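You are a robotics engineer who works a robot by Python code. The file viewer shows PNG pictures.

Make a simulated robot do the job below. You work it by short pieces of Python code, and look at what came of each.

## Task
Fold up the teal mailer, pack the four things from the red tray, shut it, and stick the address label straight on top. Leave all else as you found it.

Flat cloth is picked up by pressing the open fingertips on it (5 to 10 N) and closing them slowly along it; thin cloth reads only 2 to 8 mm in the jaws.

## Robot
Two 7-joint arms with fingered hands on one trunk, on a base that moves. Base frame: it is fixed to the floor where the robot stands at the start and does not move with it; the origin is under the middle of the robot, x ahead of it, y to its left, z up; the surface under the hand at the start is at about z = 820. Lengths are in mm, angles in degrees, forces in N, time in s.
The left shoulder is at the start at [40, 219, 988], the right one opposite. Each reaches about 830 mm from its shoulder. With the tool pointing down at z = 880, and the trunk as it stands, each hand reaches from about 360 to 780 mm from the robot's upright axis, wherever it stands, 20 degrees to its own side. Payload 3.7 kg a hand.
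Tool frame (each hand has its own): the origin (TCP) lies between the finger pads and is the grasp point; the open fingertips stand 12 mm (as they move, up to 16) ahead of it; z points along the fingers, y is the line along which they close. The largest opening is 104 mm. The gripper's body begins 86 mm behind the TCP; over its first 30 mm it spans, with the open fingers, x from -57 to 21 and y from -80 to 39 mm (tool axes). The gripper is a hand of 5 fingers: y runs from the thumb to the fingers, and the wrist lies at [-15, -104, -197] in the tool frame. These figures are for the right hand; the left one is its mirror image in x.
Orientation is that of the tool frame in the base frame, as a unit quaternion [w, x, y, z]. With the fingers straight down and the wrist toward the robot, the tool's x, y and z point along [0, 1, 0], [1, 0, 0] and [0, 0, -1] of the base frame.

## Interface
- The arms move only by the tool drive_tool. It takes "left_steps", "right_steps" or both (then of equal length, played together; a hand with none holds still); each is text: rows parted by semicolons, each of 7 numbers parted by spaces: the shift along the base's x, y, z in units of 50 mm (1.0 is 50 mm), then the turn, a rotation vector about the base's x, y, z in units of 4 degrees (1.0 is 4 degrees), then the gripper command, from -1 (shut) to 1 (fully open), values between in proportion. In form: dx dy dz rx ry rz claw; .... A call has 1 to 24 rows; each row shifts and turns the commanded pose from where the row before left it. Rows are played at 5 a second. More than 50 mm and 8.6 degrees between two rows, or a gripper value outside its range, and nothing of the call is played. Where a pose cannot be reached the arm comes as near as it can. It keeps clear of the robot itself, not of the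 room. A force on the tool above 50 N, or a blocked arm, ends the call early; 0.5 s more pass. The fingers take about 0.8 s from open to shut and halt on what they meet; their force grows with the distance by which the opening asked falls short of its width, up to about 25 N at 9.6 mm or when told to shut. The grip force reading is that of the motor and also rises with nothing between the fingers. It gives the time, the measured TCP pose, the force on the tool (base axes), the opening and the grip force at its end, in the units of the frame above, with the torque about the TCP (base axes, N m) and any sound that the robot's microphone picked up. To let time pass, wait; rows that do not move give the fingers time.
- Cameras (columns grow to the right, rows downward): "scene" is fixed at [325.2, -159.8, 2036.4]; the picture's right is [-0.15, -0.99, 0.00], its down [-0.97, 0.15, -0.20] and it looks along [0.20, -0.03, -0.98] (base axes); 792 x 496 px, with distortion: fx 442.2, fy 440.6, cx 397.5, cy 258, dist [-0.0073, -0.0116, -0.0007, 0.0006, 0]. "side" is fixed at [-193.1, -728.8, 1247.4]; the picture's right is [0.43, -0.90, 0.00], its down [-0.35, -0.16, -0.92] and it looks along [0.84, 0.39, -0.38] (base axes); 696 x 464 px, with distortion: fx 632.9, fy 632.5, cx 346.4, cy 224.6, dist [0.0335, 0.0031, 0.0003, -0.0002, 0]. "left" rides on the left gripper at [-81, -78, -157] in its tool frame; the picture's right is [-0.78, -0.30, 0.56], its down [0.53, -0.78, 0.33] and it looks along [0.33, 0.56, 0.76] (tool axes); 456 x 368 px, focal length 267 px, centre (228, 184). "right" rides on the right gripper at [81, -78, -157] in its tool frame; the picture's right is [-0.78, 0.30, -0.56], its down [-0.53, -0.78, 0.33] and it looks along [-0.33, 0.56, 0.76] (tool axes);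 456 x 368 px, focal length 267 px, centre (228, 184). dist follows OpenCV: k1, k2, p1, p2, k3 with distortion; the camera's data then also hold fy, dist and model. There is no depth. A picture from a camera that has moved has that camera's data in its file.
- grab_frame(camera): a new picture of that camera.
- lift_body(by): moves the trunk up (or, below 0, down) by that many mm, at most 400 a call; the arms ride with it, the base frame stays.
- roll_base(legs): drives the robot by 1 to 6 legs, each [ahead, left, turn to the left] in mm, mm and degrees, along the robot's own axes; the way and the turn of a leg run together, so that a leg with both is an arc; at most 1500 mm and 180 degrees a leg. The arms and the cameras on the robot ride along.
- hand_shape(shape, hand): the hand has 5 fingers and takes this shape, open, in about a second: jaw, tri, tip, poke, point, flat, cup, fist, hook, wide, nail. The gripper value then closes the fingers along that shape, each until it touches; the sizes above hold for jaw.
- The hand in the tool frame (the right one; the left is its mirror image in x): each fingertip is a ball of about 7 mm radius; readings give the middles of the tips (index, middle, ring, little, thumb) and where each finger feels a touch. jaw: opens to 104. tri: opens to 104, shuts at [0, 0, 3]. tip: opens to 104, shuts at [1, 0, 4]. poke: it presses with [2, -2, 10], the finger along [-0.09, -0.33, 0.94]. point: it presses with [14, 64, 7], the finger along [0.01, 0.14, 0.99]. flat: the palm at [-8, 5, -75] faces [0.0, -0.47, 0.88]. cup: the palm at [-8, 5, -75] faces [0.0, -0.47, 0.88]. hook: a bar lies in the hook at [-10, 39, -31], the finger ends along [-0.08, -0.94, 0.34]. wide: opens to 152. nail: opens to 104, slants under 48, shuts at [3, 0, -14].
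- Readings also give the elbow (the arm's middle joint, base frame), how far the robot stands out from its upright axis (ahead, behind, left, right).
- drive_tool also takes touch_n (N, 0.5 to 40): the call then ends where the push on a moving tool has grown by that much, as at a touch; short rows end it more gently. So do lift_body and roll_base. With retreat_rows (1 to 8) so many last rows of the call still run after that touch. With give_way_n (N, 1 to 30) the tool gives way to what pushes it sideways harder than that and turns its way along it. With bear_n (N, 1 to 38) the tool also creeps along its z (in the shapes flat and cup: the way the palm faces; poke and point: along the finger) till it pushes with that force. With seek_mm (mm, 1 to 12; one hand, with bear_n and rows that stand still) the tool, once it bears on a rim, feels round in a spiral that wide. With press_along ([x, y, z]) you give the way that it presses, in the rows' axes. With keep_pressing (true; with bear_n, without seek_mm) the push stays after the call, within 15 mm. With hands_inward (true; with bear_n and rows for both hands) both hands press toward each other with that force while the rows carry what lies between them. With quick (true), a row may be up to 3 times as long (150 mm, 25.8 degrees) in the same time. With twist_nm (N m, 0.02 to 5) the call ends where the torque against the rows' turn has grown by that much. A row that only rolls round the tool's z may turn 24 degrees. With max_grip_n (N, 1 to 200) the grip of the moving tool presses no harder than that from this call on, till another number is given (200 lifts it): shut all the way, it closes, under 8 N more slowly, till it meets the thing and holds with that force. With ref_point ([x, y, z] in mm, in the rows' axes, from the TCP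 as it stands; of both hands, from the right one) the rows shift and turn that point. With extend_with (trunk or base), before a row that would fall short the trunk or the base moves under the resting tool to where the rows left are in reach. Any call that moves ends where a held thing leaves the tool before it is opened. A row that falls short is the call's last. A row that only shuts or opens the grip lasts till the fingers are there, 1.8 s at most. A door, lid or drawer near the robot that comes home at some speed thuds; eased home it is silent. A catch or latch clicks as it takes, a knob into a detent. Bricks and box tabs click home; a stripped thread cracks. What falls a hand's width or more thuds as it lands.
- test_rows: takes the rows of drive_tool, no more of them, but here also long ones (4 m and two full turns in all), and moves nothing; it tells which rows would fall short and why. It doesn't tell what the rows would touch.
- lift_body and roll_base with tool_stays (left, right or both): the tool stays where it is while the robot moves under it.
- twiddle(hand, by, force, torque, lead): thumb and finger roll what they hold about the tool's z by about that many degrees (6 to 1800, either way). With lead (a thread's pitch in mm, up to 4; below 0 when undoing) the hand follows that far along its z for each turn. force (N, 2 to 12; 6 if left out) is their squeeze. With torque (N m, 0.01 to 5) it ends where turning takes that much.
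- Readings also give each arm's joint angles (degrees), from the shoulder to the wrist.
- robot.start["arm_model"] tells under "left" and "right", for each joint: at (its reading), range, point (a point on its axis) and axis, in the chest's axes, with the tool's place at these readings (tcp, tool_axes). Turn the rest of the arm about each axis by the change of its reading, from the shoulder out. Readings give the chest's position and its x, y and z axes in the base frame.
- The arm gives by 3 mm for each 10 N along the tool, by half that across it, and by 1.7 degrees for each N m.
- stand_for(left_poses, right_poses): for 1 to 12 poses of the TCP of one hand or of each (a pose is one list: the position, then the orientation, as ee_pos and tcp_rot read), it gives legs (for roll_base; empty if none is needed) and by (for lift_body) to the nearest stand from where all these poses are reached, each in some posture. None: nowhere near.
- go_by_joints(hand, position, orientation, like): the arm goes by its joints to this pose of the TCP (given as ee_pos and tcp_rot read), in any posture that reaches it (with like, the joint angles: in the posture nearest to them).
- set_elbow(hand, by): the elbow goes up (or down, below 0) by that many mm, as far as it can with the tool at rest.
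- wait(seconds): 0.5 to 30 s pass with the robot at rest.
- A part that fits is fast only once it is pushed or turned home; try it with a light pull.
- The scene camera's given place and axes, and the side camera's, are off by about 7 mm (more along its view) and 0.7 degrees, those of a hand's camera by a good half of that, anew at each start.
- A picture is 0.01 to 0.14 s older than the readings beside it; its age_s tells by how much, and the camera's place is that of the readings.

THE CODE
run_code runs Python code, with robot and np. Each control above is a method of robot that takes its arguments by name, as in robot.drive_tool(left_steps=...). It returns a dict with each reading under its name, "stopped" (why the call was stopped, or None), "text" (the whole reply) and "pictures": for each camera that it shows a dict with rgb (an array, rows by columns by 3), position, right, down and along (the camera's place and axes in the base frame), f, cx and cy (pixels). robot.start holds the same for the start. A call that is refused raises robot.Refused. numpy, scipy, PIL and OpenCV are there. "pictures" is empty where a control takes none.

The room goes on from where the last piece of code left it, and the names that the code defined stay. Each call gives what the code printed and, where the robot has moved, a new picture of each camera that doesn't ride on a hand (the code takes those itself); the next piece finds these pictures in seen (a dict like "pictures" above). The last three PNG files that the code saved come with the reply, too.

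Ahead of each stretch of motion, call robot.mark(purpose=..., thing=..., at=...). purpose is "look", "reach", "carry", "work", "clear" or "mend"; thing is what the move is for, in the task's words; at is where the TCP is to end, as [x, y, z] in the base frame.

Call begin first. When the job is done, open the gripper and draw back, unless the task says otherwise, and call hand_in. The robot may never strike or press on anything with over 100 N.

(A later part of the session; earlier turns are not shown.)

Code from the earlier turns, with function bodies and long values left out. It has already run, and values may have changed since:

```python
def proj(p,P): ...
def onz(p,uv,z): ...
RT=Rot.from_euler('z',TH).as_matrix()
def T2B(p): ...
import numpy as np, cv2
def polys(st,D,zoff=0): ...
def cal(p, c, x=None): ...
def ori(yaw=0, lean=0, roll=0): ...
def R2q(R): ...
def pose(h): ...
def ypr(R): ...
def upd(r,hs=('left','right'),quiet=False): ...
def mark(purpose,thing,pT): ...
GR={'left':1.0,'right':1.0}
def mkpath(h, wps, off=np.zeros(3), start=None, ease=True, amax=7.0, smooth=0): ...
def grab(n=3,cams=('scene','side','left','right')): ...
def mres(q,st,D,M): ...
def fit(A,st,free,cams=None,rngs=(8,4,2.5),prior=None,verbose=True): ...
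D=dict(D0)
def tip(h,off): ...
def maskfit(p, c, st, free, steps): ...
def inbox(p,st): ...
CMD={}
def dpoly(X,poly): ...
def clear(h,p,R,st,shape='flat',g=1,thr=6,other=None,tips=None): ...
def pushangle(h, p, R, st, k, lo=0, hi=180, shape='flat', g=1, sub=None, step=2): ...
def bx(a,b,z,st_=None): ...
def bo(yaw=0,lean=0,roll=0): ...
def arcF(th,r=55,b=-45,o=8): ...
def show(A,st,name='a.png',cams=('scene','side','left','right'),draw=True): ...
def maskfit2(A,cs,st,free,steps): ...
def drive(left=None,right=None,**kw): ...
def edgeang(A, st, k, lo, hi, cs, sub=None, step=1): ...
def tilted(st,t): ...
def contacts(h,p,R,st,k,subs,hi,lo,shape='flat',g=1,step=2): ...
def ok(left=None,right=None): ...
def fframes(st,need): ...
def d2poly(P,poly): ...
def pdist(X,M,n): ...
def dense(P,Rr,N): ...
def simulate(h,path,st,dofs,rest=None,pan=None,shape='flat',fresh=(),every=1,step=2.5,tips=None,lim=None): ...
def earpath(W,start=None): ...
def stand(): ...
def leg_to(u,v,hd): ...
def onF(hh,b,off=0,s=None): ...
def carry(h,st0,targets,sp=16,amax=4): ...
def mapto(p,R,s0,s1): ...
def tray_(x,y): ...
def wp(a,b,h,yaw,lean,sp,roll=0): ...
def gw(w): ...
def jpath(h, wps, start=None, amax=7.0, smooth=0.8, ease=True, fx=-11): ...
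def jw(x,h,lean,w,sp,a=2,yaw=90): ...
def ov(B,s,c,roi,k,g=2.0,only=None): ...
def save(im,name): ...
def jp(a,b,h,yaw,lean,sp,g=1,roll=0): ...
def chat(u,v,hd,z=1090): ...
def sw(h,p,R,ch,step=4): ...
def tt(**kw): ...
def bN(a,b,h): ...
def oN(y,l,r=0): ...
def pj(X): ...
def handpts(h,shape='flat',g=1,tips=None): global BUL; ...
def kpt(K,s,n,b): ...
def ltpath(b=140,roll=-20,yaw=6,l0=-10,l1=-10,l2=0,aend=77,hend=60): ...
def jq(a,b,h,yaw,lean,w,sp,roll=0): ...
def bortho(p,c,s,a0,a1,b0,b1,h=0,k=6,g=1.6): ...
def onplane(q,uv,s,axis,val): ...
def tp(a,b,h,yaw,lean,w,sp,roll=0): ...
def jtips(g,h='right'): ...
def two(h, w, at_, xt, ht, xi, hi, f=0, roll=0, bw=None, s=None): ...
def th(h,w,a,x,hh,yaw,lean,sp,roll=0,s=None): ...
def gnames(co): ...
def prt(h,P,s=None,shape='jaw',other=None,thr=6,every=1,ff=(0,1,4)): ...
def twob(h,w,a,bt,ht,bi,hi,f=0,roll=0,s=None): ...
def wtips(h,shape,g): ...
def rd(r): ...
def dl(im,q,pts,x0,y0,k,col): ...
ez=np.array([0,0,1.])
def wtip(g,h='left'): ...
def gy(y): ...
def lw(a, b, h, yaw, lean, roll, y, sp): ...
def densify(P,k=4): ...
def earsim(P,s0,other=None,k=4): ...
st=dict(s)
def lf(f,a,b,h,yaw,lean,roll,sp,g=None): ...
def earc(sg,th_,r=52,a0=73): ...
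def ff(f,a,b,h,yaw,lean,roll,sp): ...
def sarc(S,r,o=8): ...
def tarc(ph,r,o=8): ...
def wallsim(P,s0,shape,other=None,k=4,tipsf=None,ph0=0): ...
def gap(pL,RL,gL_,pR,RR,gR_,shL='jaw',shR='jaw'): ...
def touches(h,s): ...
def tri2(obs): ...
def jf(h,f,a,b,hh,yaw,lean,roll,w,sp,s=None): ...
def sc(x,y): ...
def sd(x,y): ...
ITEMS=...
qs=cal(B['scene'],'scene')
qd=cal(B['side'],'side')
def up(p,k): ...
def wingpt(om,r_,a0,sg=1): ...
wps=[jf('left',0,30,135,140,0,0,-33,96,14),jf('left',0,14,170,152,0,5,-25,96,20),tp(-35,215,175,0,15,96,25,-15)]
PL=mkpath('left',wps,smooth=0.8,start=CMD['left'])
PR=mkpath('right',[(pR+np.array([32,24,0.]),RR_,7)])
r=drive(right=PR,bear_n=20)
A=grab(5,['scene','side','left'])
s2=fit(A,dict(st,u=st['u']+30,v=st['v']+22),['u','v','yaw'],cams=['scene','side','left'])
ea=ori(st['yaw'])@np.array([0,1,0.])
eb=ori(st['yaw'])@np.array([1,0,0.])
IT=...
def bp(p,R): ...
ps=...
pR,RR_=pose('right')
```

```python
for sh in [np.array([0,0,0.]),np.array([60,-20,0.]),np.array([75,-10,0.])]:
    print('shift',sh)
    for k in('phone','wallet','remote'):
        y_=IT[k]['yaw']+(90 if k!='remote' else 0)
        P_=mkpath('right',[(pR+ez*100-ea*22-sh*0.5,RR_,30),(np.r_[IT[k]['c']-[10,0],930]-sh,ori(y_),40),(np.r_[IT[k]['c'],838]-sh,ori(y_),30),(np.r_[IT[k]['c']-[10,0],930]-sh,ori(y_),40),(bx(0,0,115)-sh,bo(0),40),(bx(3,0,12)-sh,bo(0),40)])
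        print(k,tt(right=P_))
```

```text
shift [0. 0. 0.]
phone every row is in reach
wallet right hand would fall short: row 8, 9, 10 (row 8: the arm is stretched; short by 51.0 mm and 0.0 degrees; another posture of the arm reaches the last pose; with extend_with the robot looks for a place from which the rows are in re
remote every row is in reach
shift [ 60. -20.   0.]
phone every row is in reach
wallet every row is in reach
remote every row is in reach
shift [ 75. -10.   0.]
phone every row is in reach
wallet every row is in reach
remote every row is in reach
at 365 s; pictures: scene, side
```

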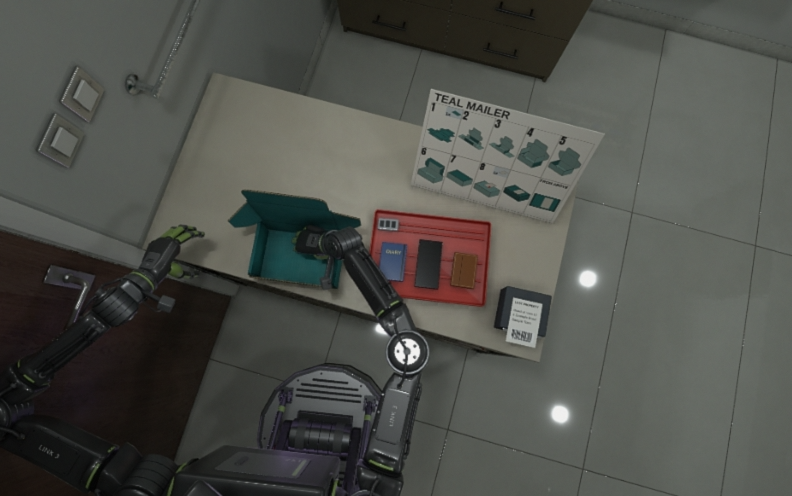

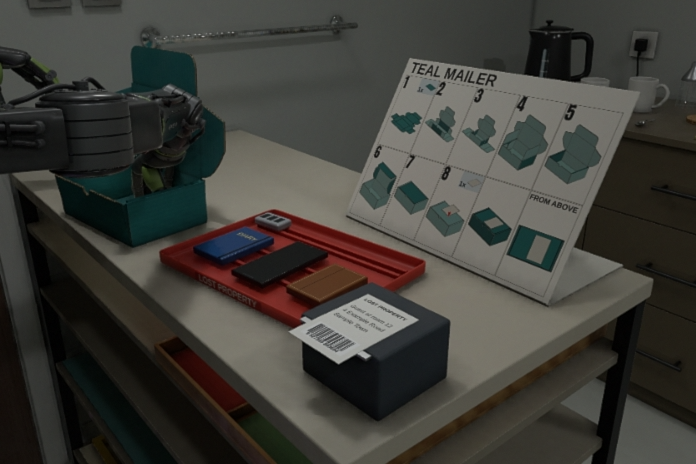

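```python
pR,RR_=pose('right')
tgt=np.r_[IT['phone']['c']-[60,-20],925+12]
PR=mkpath('right',[(pR+ez*14-ea*5,RR_,7),(pR+ez*50-ea*20+eb*4,RR_,20),(pR+ez*118-ea*28+eb*2,RR_,30),(pR+ez*122-ea*30-eb*90,ori(94),40,gw(85)),(tgt,ori(99.2),42,gw(93))],smooth=0.7)
prt('right',[(p-ez*0,R,g) for p,R,g in PR],thr=10)
print(tt(right=PR))
mark('reach','phone',np.r_[IT['phone']['c'],925])
r=drive(right=PR); 
lg=leg_to(10,147,10); print(lg)
r=robot.roll_base(legs=[lg]); upd(r); print(r['stopped'],stand()); CMD['left']=None; CMD['right']=None
```

```text
[89.  0. -0.] i[14 -6 10] m[31 -8  9] t[ 10 -78  11] {'base': 'mid0:3', 'K': 'lit2:4', 'L': 'palm:3', 'table': 'mid0:5'}
[89.  0. -0.] i[13 -6 13] m[30 -8 12] t[  9 -78  14] {'base': 'mid0:6', 'K': 'lit2:5', 'L': 'palm:4', 'table': 'mid0:8'}
[89.  0. -0.] i[11 -6 19] m[28 -8 19] t[  7 -78  20] {'K': 'lit2:8', 'L': 'palm:7'}
[89.  0. -0.] i[ 7 -5 30] m[24 -7 29] t[  3 -77  31] {}
[89.  0. -0.] i[ 0 -3 46] m[17 -5 46] t[ -4 -75  47] {}
[89.  0. -0.] i[-6 -2 67] m[11 -4 67] t[-10 -74  68] {}
[89.  0. -0.] i[-10  -3  94] m[ 7 -5 94] t[-14 -75  95] {}
[89.  0. -0.] i[-13  -9 119] m[  4 -12 118] t[-17 -81 120] {}
[91.  0. -0.] i[-15 -33 129] m[  2 -35 129] t[ -18 -110  130] {}
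[93.  0. -0.] i[-17 -69 131] m[  0 -70 130] t[ -17 -151  132] {}
[94. -0.  0.] i[ -20 -106  130] m[  -3 -107  129] t[ -18 -192  131] {}
[96. -0.  0.] i[ -23 -145  126] m[  -6 -145  125] t[ -20 -232  127] {}
[97. -0.  0.] i[ -26 -184  122] m[  -9 -184  121] t[ -21 -273  123] {}
[98. -0.  0.] i[ -30 -223  118] m[ -13 -223  117] t[ -23 -314  119] {}
[99. -0.  0.] i[ -33 -262  114] m[ -16 -262  113] t[ -25 -354  115] {}
[99. -0.  0.] i[ -35 -282  112] m[ -18 -281  111] t[ -26 -375  113] {}
every row is in reach
t=368.8  {"right joints allow a turn about the tool's z of": [250.0, -50.0]}
  r p [532.5 -20.4 922.8] ypr [99.2 -1.   0.6] F [-0.6  0.1  0. ] w 78.7 g 0.1 elb [ 291. -228. 1107.] q [93, 48, -90, 64, 126, -83, -74]
[55.631303852530635, -29.949238589849507, -1.7763568394002505e-15]
t=370.4  {}
  l p [497.  486.1 996.2] ypr [  8.4  15.  -15.2] F [ 0.2 -0.5  0.2] w 80.4 g 0.1 elb [  81.  675. 1159.] q [123, 69, -118, 114, 69, -42, 60]
  r p [593.  -39.4 923.2] ypr [99.2 -1.   0.6] F [-0.3  0.3 -0.6] w 78.7 g 0.1 elb [ 351. -248. 1107.] q [93, 48, -90, 64, 126, -83, -74]
None [ 14.  140.8  10. ]
at 370 s; pictures: scene, side
```

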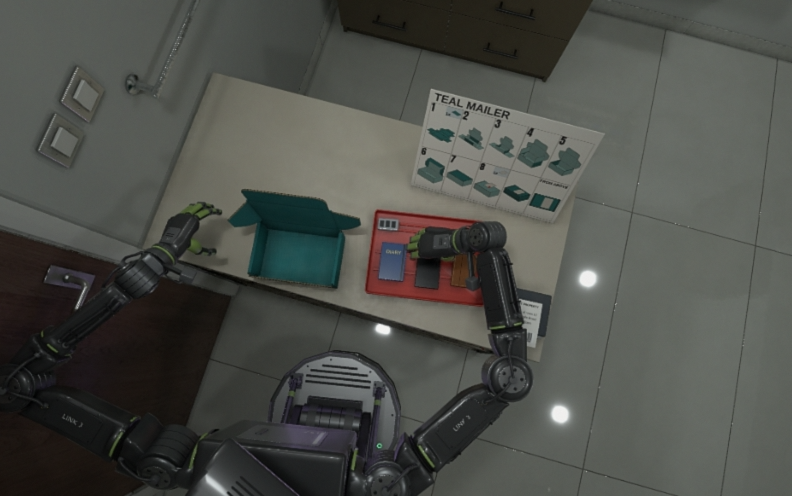

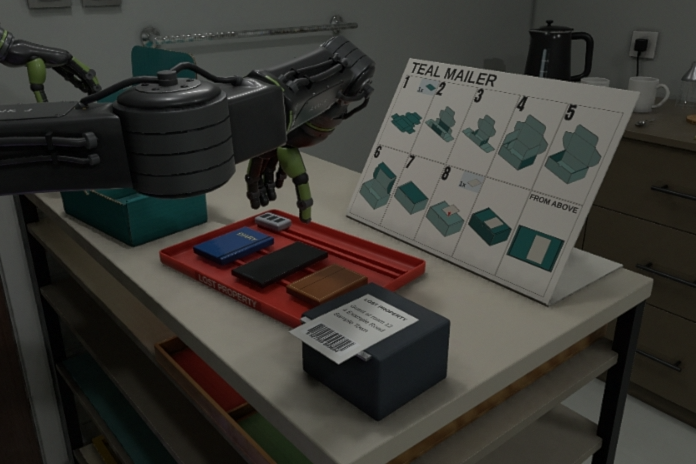

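```python
A=grab(6,['scene','side','right','left'])
import cv2
def rect(k,z=None):
    it=IT[k]; y=np.radians(it['yaw']+(90 if k=='remote' else 0)); d=np.array([np.cos(y),np.sin(y)]); n=np.array([-d[1],d[0]])
    return np.array([np.r_[it['c']+d*sx*it['l']/2+n*sy*it['w']/2,z or it['top']] for sx,sy in((1,1),(1,-1),(-1,-1),(-1,1))])
def drawpolys(A,c,pl,k=3,gain=1.2,roi=None):
    q=cal(A[c],c); im=np.clip(up(A[c],k)*gain,0,255).astype(np.uint8).copy()
    for P_ in pl:
        P_=np.array(P_); X=np.vstack([np.linspace(P_[i],P_[(i+1)%len(P_)],8) for i in range(len(P_))])
        uv=(np.array(proj(q,X))+0.5)*k-0.5
        cv2.polylines(im,[np.round(uv*8).astype(np.int32)],True,(255,255,0),1,cv2.LINE_AA,3)
    if roi is not None: im=im[int(roi[1]*k):int(roi[3]*k),int(roi[0]*k):int(roi[2]*k)]
    return im
save(drawpolys(A,'right',[rect(k) for k in IT],3.5),'r.png')
s2=fit(A,dict(st),['u','v','yaw','L','K','F'],cams=['scene','left']); print(s2)
```

```text
u=517.0(0.4) v=311.1(0.3) yaw=7.5(0.1) L=-0.3(0.9) K=87.1(0.7) F=84.0(0.5) {'scene': (296, 0.25), 'left': (33, 0.8)}
{'u': 517.0317072591874, 'v': 311.0742007155828, 'z': 822, 'yaw': 7.54074434342905, 'roll': 0, 'pitch': 0, 'F': 84.0426101658991, 'K': 87.06721042310528, 'Sl': 90, 'Sr': 90, 'EKr': 90, 'EFr': 90, 'Ur': 90, 'Ir': 90, 'EKl': 90, 'EFl': 90, 'Ul': 90, 'Il': 90, 'L': -0.3005785793528682, 'Wl': 48.2}
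at 370 s; pictures: r.png
```

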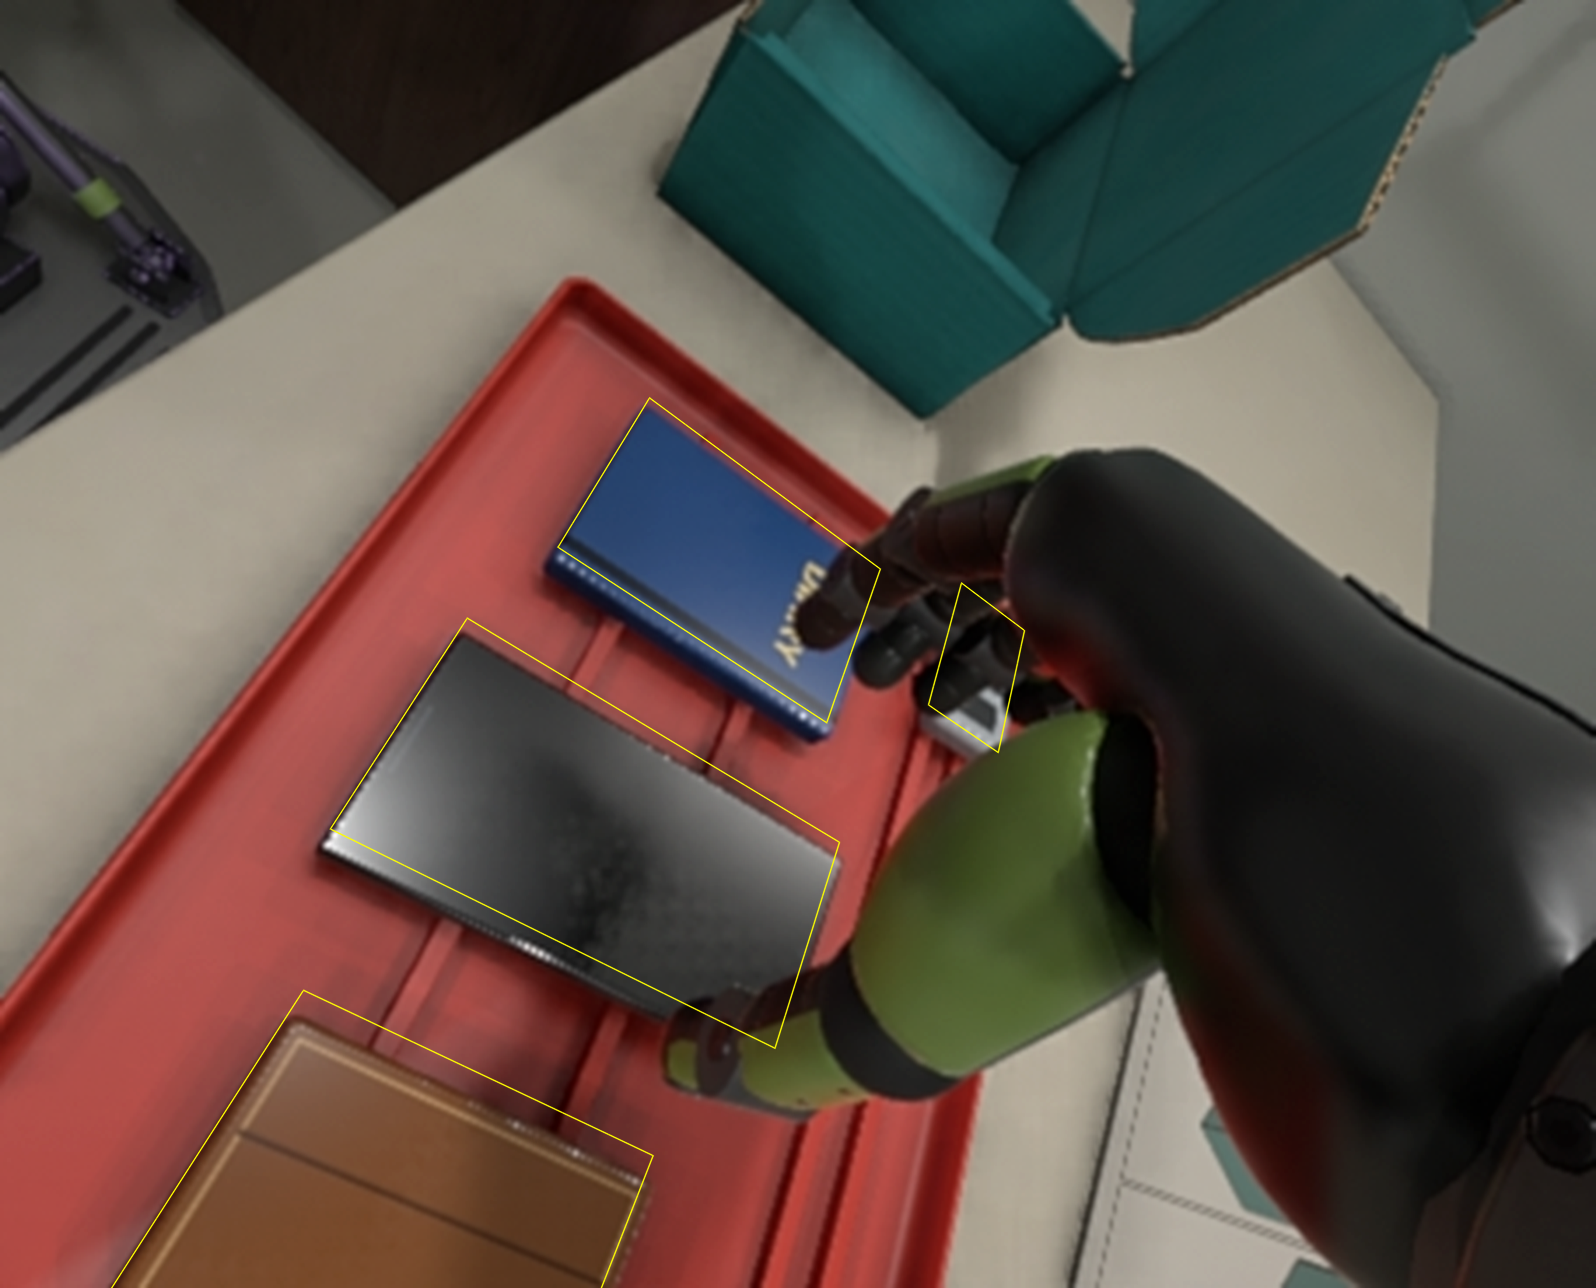

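```python
qr=cal(A['right'],'right')
def rp(x,y): return (x/3.5-0.5+0.5/3.5,y/3.5-0.5+0.5/3.5)
obs={'phone':{0:(838,861),2:(324,845),3:(463,635)},'diary':{1:(826,730),2:(553,553),3:(649,407)},'wallet':{0:(648,1186),3:(293,1018)}}
for k,o in obs.items():
    for i,px in o.items():
        L_=[(qr,rp(*px)),(qd,sd(*ITEMS[k][1][i]))]
        if ITEMS[k][0][i] is not None: L_.append((qs,sc(*ITEMS[k][0][i])))
        print(k,i,onz(qr,rp(*px),IT[k]['top']),tri2(L_))
def trayc(p): 
    p=np.ravel(p); y=np.radians(9); return np.round([p[0]*np.cos(y)+p[1]*np.sin(y),-p[0]*np.sin(y)+p[1]*np.cos(y)],1)
for px in [(450,927),(392,1040),(622,1020),(575,1120),(612,627),(745,712)]:
    print(px,trayc(onz(qr,rp(*px),830)))
for k in IT: print(k,trayc(IT[k]['c']))
print(r['right_fingertips'])
```

```text
phone 0 [[653.1  -1.6 838.4]] (array([651.9,   2.2, 837.8]), [3.8, 2.0, 2.0])
phone 2 [[532.  -84.5 838.4]] (array([530.8, -82.1, 837.8]), [2.6, 1.3, 1.4])
phone 3 [[522.6 -21.9 838.4]] (array([521.1, -18.5, 837. ]), [2.9, 1.8, 1.2])
diary 1 [[627.1  31.2 841. ]] (array([626.8,  32.8, 840.7]), [1.3, 1.0, 0.4])
diary 2 [[525.4  14.6 841. ]] (array([525.3,  16.7, 839.9]), [1.2, 1.4, 1.0])
diary 3 [[516.3  81.7 841. ]] (array([515.2,  85.2, 838.8]), [1.5, 1.5])
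wallet 0 [[ 644.  -105.6  841. ]] (array([ 641.7, -102. ,  841.6]), [4.1, 0.9, 3.4])
wallet 3 [[ 551.2 -116.6  841. ]] (array([ 549.4, -113.3,  842.2]), [3.8, 1.5, 2.6])
(450, 927) [ 548.6 -169.4]
(392, 1040) [ 549.2 -197.1]
(622, 1020) [ 600.9 -171.6]
(575, 1120) [ 599.4 -197.4]
(612, 627) [548.6 -71.7]
(745, 712) [599.8 -71.7]
phone [ 577.2 -130.4]
diary [572.2 -30.7]
wallet [ 570.5 -228.7]
remote [675.9  -6.4]
[[5.9, 46.2, 4.4], [-11.5, 46.0, 3.7], [-26.4, 47.0, -0.3], [-41.5, 48.1, -14.6], [0.6, -45.9, 2.8]]
at 370 s; pictures: none, as the robot has not moved
```

```python
IT['phone']['c']=IT['phone']['c']+[1.2,-3.5]; IT['diary']['c']=IT['diary']['c']+[0.7,-2]; IT['wallet']['c']=IT['wallet']['c']+[2,-4.5]; IT['remote']['c']=IT['remote']['c']+[0.7,-2]
st.update(u=516.5,v=310.5,yaw=7.4,L=1,K=86)
def tdir(k): y=np.radians(IT[k]['yaw']); return np.array([np.cos(y),np.sin(y),0])
g0=np.r_[IT['phone']['c'],838.2]-2*tdir('phone'); Rg=ori(99.2)
PR=mkpath('right',[(g0+ez*25,Rg,25),(g0,Rg,9)])
mark('reach','phone',g0)
r=drive(right=PR); rd(r)
if not r['stopped'] and abs(r['right_contact_force'][2])<2.5:
    r=robot.drive_tool(right_steps='0 0 0 0 0 0 %.3f;0 0 0 0 0 0 %.3f'%(gw(78),gw(60)),max_grip_n=14); GR['right']=gw(60); upd(r); rd(r)
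```

```text
t=372.1  {'right_touch': [None, None, [-24.3, 49.8, 7.9], None, None], "right joints allow a turn about the tool's z of": [240.0, -90.0]}
  r p [588.2 -43.2 838.4] ypr [99.2  0.1  0.1] F [-0.2  0.4  0.8] w 78.7 g 0.1 elb [ 346. -250. 1064.] q [83, 49, -88, 65, 124, -76, -80]
left F(T) [ 0.2 -0.8 -0.7] tq [-0.02, 0.0, 0.04] tips [[-5.9, 47.0, 4.1], [11.3, 46.4, 4.0], [27.8, 47.7, -0.4], [41.8, 48.7, -14.7], [0.2, -47.9, 2.7]] touch None
right F(T) [-0.2  0.4  0.8] tq [0.07, -0.01, 0.02] tips [[5.9, 46.2, 4.4], [-11.5, 46.0, 3.7], [-26.4, 47.0, -0.3], [-41.5, 48.1, -14.6], [0.6, -45.9, 2.8]] touch [None, None, [-24.3, 49.8, 7.9], None, None]
[] None
t=373.5  {'left_mean force': [0.1, -0.09, 0.01], 'right_mean force': [0.3, 0.5, 1.63], 'right_touch': [[6.6, 33.0, 3.5], [-11.0, 32.6, 3.8], [-25.7, 37.3, 4.8], None, [0.5, -33.1, 3.0]], "right joints allow a turn about the tool's z of": [240.0, -90.0]}
  l p [496.7 486.5 996.4] ypr [  8.4  15.  -15.2] F [-0.   0.5  0.3] w 80.4 g 0.0 elb [  80.  670. 1155.] q [123, 68, -118, 114, 70, -42, 59]
  r p [588.  -43.3 838.2] ypr [99.3 -0.   0. ] F [-0.2  0.5  1.4] w 61.4 g 14.5 elb [ 347. -251. 1062.] q [83, 49, -88, 65, 124, -76, -80]
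left F(T) [-0.   0.5  0.3] tq [-0.04, 0.0, 0.01] tips [[-5.9, 47.0, 4.1], [11.3, 46.4, 4.0], [27.8, 47.7, -0.4], [41.8, 48.7, -14.7], [0.2, -47.9, 2.7]] touch None
right F(T) [-0.2  0.5  1.4] tq [0.02, -0.07, -0.02] tips [[6.1, 37.5, 4.0], [-11.2, 37.3, 3.7], [-27.1, 37.8, -0.2], [-42.5, 33.9, -12.5], [0.4, -38.2, 3.5]] touch [[6.6, 33.0, 3.5], [-11.0, 32.6, 3.8], [-25.7, 37.3, 4.8], None, [0.5, -33.1, 3.0]]
[] None
at 374 s; pictures: scene, side
```

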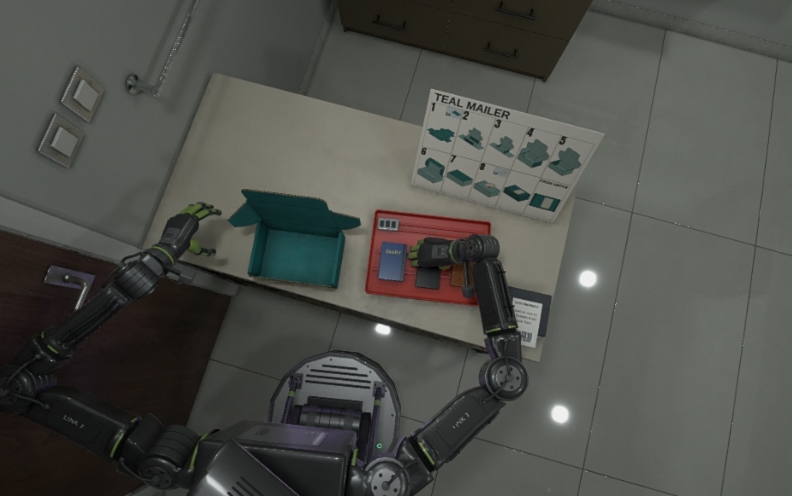

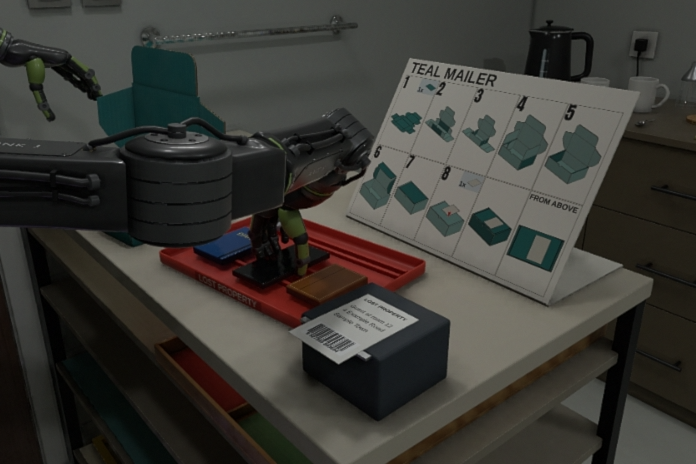

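```python
def carry(k,zend,a_=3,b_=0,gg=None,hh=112):
    p0,R0_=pose('right'); y0=ypr(R0_)[0]-st['yaw']
    wps=[(p0+ez*12,R0_,8),(p0+ez*55,R0_,25),
      (bx(-2,-235,hh),bo(y0*0.6),42),(bx(-8,-110,hh+2),bo(y0*0.18),40),(bx(a_-4,b_-12,hh),bo(0),35),(bx(a_,b_,hh-35),bo(0),28),(np.r_[bx(a_,b_,0)[:2],zend+18],bo(0),24),(np.r_[bx(a_,b_,0)[:2],zend],bo(0),8)]
    return mkpath('right',wps,smooth=0.7,amax=8)
PR=carry('phone',836)
pL,RL=pose('left'); othL=(pL,RL,'jaw',GR['left'])
for p,R,g in PR:
    X=np.array([p+R@np.array([x,y,8]) for x in(-68,0,64) for y in(-33,33)])
    dm=min((dpoly(X,poly).min(),n) for n,poly in polys(st,D,-1).items() if n!='base')
    print(np.round(inbox(p,st)[0]),np.round(ypr(R)[0]),clear('right',p,R,st,'jaw',gw(80),15,othL),'item %.0f %s'%dm)
print(len(PR),tt(right=PR))
```

```text
[  25. -360.   16.] 99.0 {'table': 'mid0:8'} item 202 Wr
[  25. -360.   20.] 99.0 {'table': 'mid0:12'} item 199 Wr
[  25. -360.   32.] 99.0 {} item 193 Wr
[  25. -360.   53.] 99.0 {} item 181 Wr
[  23. -350.   72.] 97.0 {} item 166 Wr
[  18. -326.   82.] 89.0 {} item 148 Wr
[  12. -299.   91.] 81.0 {} item 126 Wr
[   6. -272.  100.] 73.0 {} item 103 Ur
[   0. -245.  108.] 65.0 {} item 74 Ur
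[  -3. -218.  112.] 57.0 {} item 48 Sr
[  -4. -193.  113.] 49.0 {} item 31 Sr
[  -5. -167.  113.] 41.0 {} item 32 Ur
[  -7. -141.  114.] 33.0 {} item 32 Ir
[  -7. -114.  114.] 26.0 {} item 31 Ur
[ -6. -82. 113.] 19.0 {} item 35 Ir
[ -4. -47. 113.] 13.0 {} item 30 Ur
[ -1. -18. 107.] 8.0 {} item 31 Ir
[ 2. -4. 86.] 7.0 {} item 35 Ur
[ 3. -0. 62.] 7.0 {'L': 'mid3:14'} item 38 Ir
[ 3. -0. 40.] 7.0 {'K': 'mid3:12', 'L': 'mid4:13'} item 37 K
[ 3. -0. 26.] 7.0 {'K': 'mid3:11', 'L': 'mid4:13'} item 36 K
[ 3. -0. 18.] 7.0 {'base': 'mid0:7', 'K': 'mid3:11', 'table': 'mid0:9'} item 36 K
[ 3. -0. 14.] 7.0 {'base': 'mid0:4', 'K': 'mid3:11', 'table': 'mid0:6'} item 35 K
23 every row is in reach
at 374 s; pictures: scene, side
```

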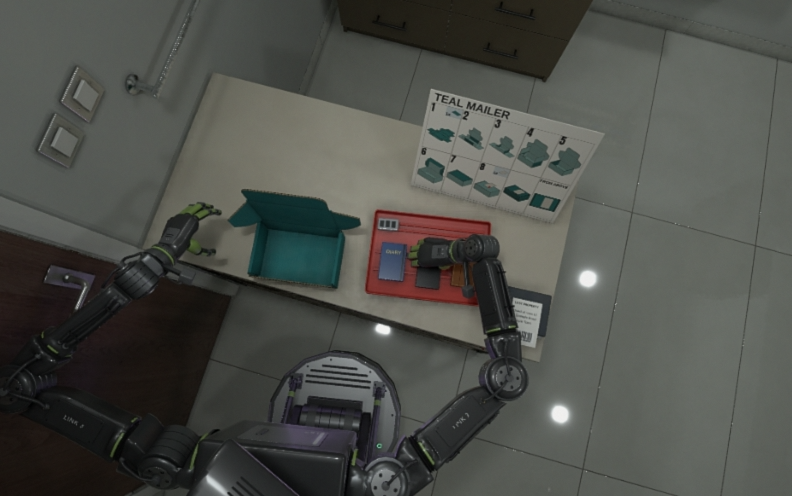

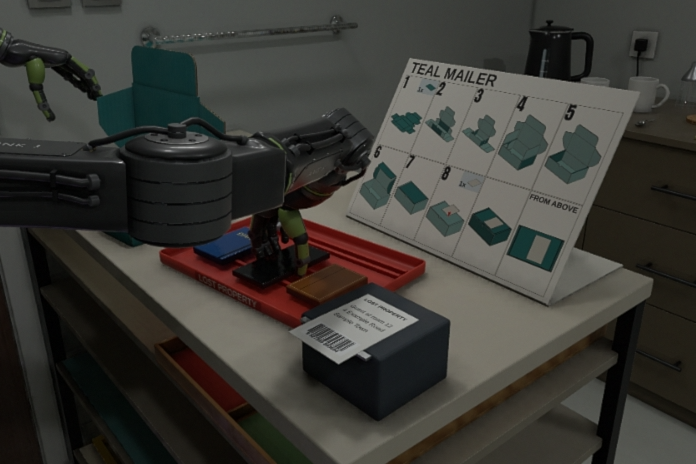

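```python
PR=carry('phone',836,a_=0)
mark('carry','phone',PR[-1][0])
r=drive(right=PR); rd(r)
A=grab(3,['right']); save(up(A['right'],2.5),'r.png')
```

```text
t=378.8  {'right_touch': [[6.3, 33.0, 4.5], [-11.0, 32.5, 3.6], [-27.0, 32.2, -0.6], None, [0.0, -33.5, 3.2]], "right joints allow a turn about the tool's z of": [70.0, -130.0]}
  r p [517.2 310.9 836.4] ypr [ 7.4  0.1 -0.2] F [ 0.6  0.5 -1.7] w 61.0 g 13.9 elb [ 400.    1. 1127.] q [98, 1, -110, 85, 61, -71, 97]
left F(T) [-0.1 -0.3  0.4] tq [-0.02, 0.01, -0.04] tips [[-5.9, 47.0, 4.1], [11.3, 46.4, 4.0], [27.8, 47.7, -0.4], [41.8, 48.7, -14.7], [0.2, -47.9, 2.7]] touch None
right F(T) [ 0.6  0.5 -1.7] tq [0.01, -0.01, 0.03] tips [[6.1, 37.5, 4.0], [-10.9, 36.7, 3.8], [-27.1, 37.8, -0.2], [-42.1, 33.5, -12.4], [0.4, -38.2, 3.5]] touch [[6.3, 33.0, 4.5], [-11.0, 32.5, 3.6], [-27.0, 32.2, -0.6], None, [0.0, -33.5, 3.2]]
[] None
at 379 s; pictures: scene, side, r.png
```

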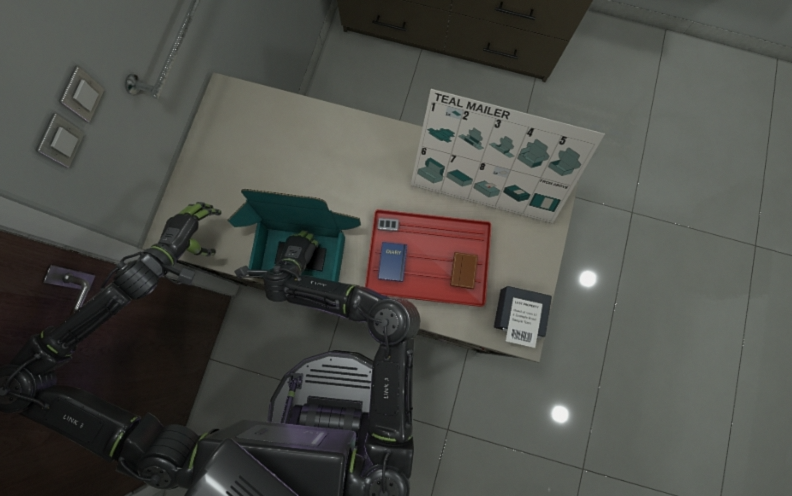

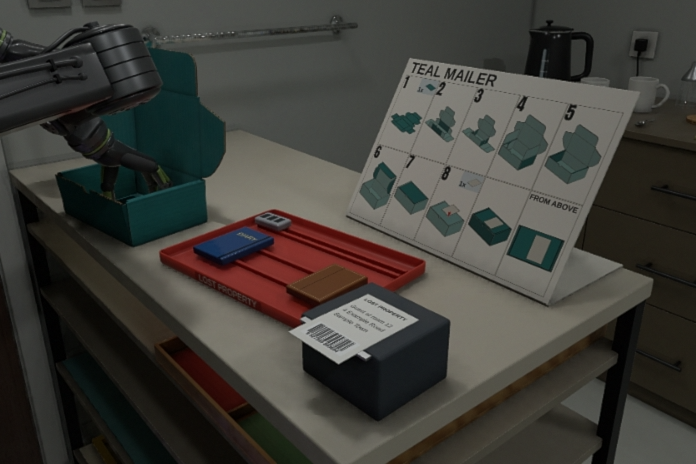

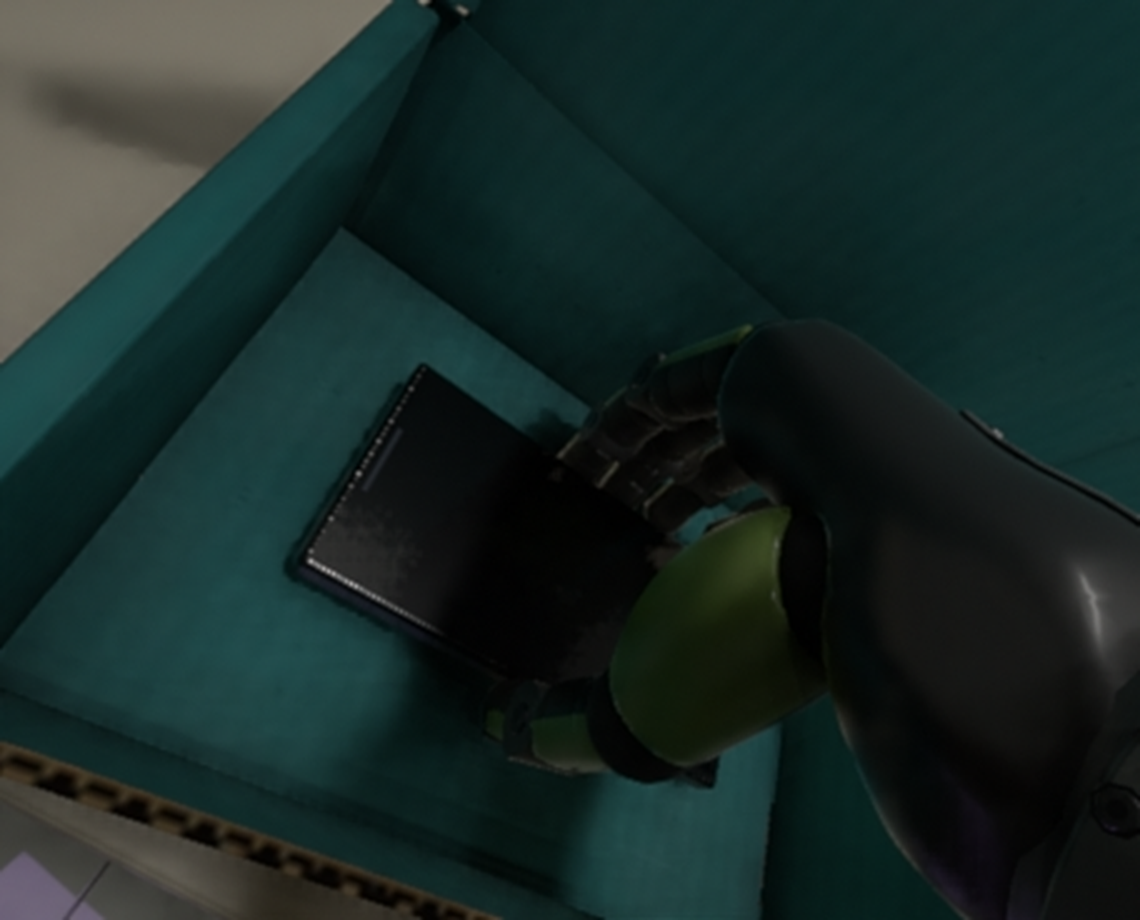

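```python
def release(dz,w):
    p0,R0_=CMD['right']; 
    P_=[(p0,R0_,GR['right']),(p0-ez*dz,R0_,GR['right']),(p0-ez*dz,R0_,gw(w))]
    return drive(right=P_,quiet=True)
def goto_item(k,w,ztop,dy=0,dx=0,yawadd=90,hh=108):
    p0,R0_=CMD['right']; g=np.r_[IT[k]['c'],ztop]+dx*tdir(k)+dy*np.cross(ez,tdir(k)); y1=IT[k]['yaw']+yawadd-st['yaw']
    b1=inbox(g,st)[0]; a0,b0,h0=inbox(p0,st)[0]
    wps=[(p0+ez*16,R0_,10),(bx(a0-2,b0,max(75,h0+25)),R0_,30),(bx(-6,b0-20,hh),bo(y1*0.1),35),(bx(-10,-150,hh),bo(y1*0.55),42,gw(w)),(np.r_[(g-ea*6+eb*15)[:2],915],bo(y1*0.95),42),(g+ez*15,bo(y1),30),(g,bo(y1),20)]
    return mkpath('right',wps,smooth=0.7,amax=8,start=CMD['right'])
r=release(2.3,88); rd(r)
PR=goto_item('diary',95,872,dy=-0.5)
for p,R,g in PR[::2]: print(np.round(inbox(p,st)[0]),np.round(ypr(R)[0]),clear('right',p,R,st,'jaw',g,15,othL))
print(clear('right',PR[-1][0]-ez*33,PR[-1][1],st,'jaw',PR[-1][2],30))
if ok(right=PR):
    mark('reach','diary',PR[-1][0]-ez*33)
    r=drive(right=PR); rd(r)
A=grab(5,['right']); save(drawpolys(A,'right',[rect(k) for k in ('diary','wallet','remote')],3.0),'r.png')
```

```text
left F(T) [-0.3  0.2  0.3] tq [0.0, 0.0, -0.02] tips [[-5.9, 47.0, 4.1], [11.3, 46.4, 4.0], [27.8, 47.7, -0.4], [41.8, 48.7, -14.7], [0.2, -47.9, 2.7]] touch None
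right F(T) [-0.6  0.5  3. ] tq [0.05, 0.13, -0.02] tips [[6.6, 42.3, 4.4], [-11.5, 42.9, 4.2], [-27.4, 44.4, 0.4], [-42.3, 41.5, -11.5], [0.6, -42.5, 2.8]] touch [None, [-7.0, 44.3, 11.4], None, None, [3.7, -48.1, 10.7]]
[] None
[ 0. -0. 12.] 7.0 {'base': 'mid0:1', 'K': 'mid3:11', 'table': 'mid0:3'}
[-0.  0. 30.] 7.0 {'K': 'mid3:13', 'L': 'mid4:14'}
[-3. -7. 84.] 10.0 {}
[ -7. -49. 108.] 26.0 {}
[ -8. -99. 108.] 42.0 {}
[  -9. -148.  107.] 58.0 {}
[   1. -190.  102.] 73.0 {'Wr': 'lit1:14'}
[  12. -230.   95.] 89.0 {}
[  21. -258.   60.] 99.0 {}
{'table': 'mid0:8'}
t=381.4 STOP: stopped in row 4 (right hand): the held thing left the tool; the commanded pose is now the measured one {"right joints allow a turn about the tool's z of": [70.0, -130.0], 'stopped in row 4 (right hand)': 'the held thing left the tool; the commanded pose is now the measured one'}
  r p [517.7 310.5 848.8] ypr [ 7.4  0.1 -0.1] F [ 0.1 -0.3 -0.2] w 74.6 g 0.1 elb [ 399.   -2. 1135.] q [100, 2, -109, 86, 62, -72, 96]
left F(T) [0.8 0.8 0.4] tq [-0.05, -0.02, 0.04] tips [[-5.9, 47.0, 4.1], [11.3, 46.4, 4.0], [27.8, 47.7, -0.4], [41.8, 48.7, -14.7], [0.2, -47.9, 2.7]] touch None
right F(T) [ 0.1 -0.3 -0.2] tq [0.03, 0.01, -0.01] tips [[6.2, 43.4, 3.5], [-11.5, 42.9, 4.2], [-27.4, 44.4, 0.4], [-42.1, 45.2, -13.4], [-0.8, -45.1, 3.1]] touch None
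[] stopped in row 4 (right hand): the held thing left the tool; the commanded pose is now the measured one
at 381 s; pictures: scene, side, r.png
```

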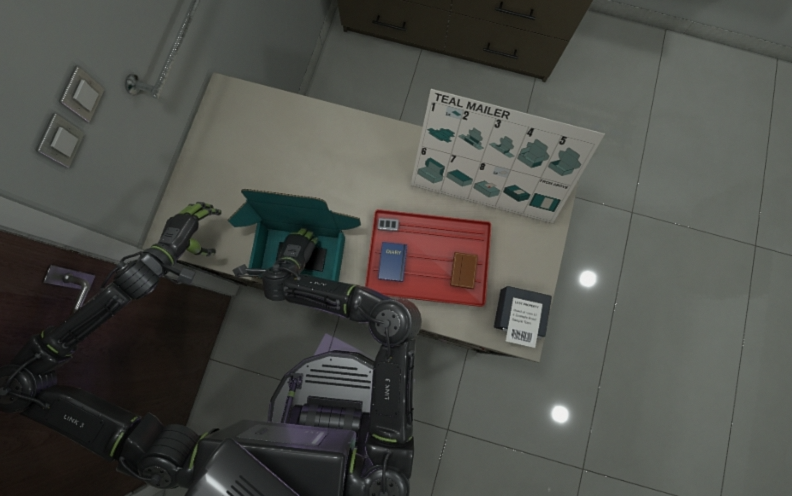

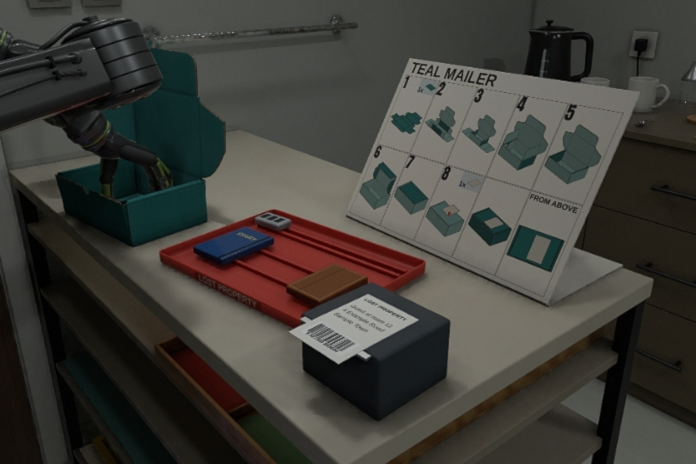

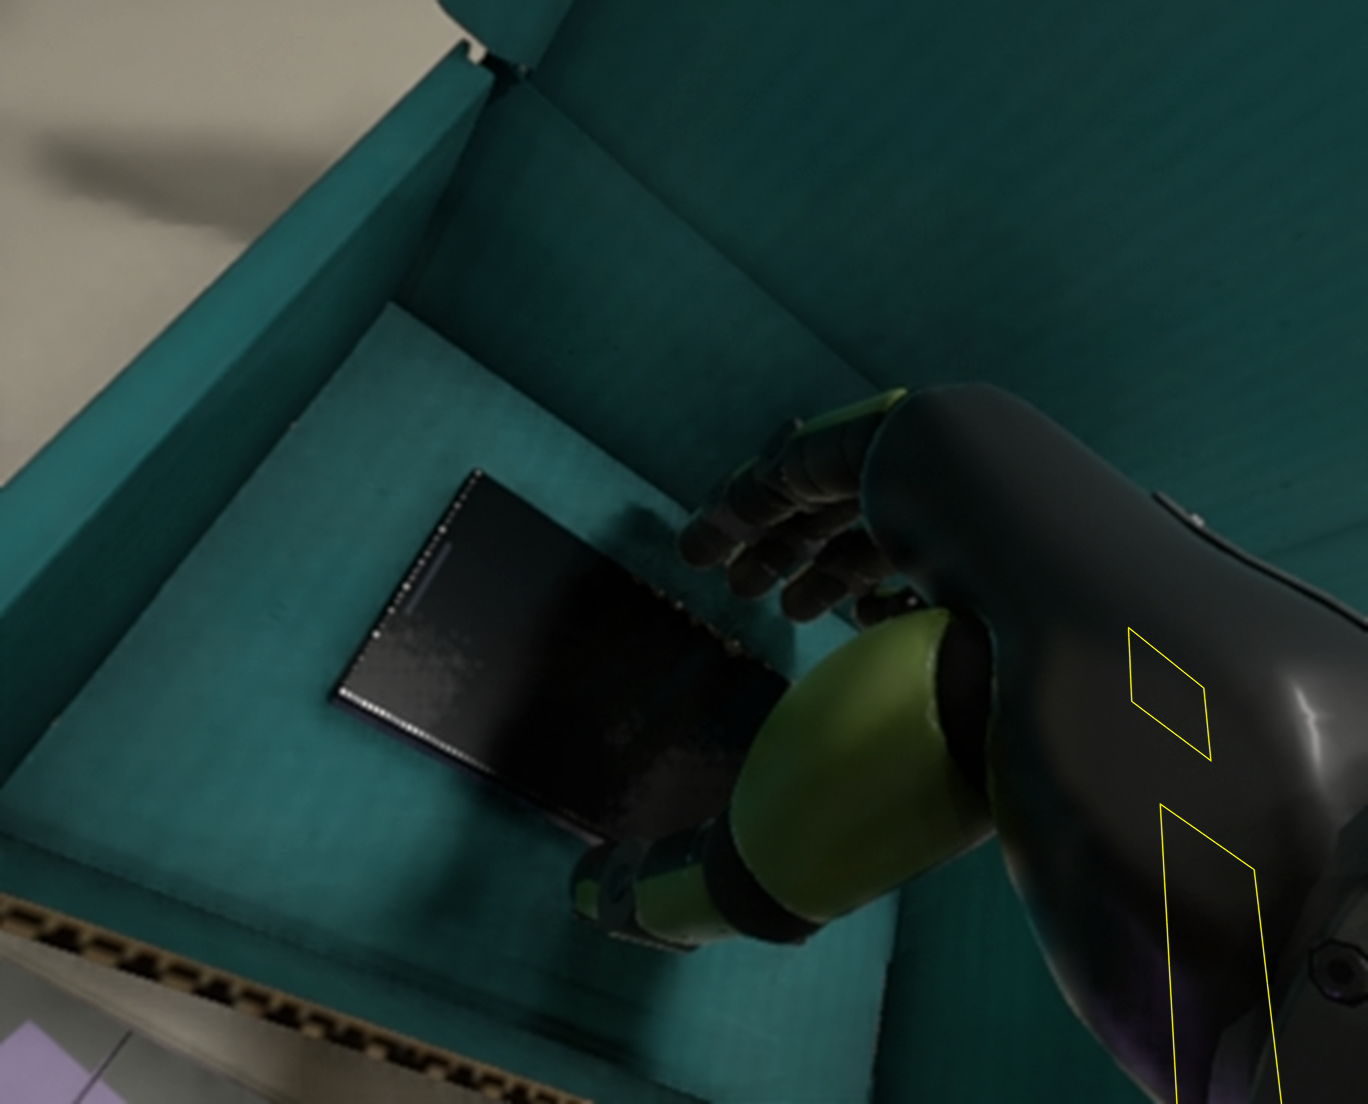

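```python
CMD['right']=pose('right')
def goto_item(k,w,ztop,dy=0,dx=0,yawadd=90,hh=108,first=True):
    p0,R0_=CMD['right']; g=np.r_[IT[k]['c'],ztop]+dx*tdir(k)+dy*np.cross(ez,tdir(k)); y1=IT[k]['yaw']+yawadd-st['yaw']
    a0,b0,h0=inbox(p0,st)[0]
    wps=([(p0+ez*16,R0_,10)] if first else [])+[(bx(a0-2,b0,max(75,h0+25)),R0_,30),(bx(-8,b0-20,hh),bo(y1*0.1),35),(bx(-16,-150,hh),bo(y1*0.55),42,gw(w)),(np.r_[(g-ea*10+eb*12)[:2],915],bo(y1*0.95),42),(g+ez*15,bo(y1),30),(g,bo(y1),20)]
    return mkpath('right',wps,smooth=0.7,amax=8,start=CMD['right'])
PR=goto_item('diary',95,872,dy=-0.5,first=False)
if ok(right=PR):
    mark('reach','diary',PR[-1][0]-ez*33)
    r=drive(right=PR); rd(r)
A=grab(5,['right','scene']); save(drawpolys(A,'right',[rect(k) for k in ('diary','wallet','remote')],3.0),'r.png')
save(drawpolys(A,'scene',[],5,1.3,roi=(220,170,460,420)),'s.png')
```

```text
t=385.6  {"right joints allow a turn about the tool's z of": [240.0, -100.0]}
  r p [569.9  56.6 873.2] ypr [99.1  0.  -0.2] F [-0.9 -0.6 -0.3] w 81.4 g 0.1 elb [ 369. -222. 1079.] q [88, 43, -90, 75, 122, -70, -64]
left F(T) [-0.5 -0.9  0.2] tq [-0.02, -0.03, -0.02] tips [[-5.9, 47.0, 4.1], [11.3, 46.4, 4.0], [27.8, 47.7, -0.4], [41.8, 48.7, -14.7], [0.2, -47.9, 2.7]] touch None
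right F(T) [-0.9 -0.6 -0.3] tq [-0.02, 0.01, 0.02] tips [[5.9, 47.0, 4.8], [-9.9, 46.9, 3.8], [-27.3, 48.7, 0.0], [-41.6, 47.7, -14.1], [0.0, -47.9, 2.7]] touch None
[] None
at 386 s; pictures: scene, side, r.png, s.png
```

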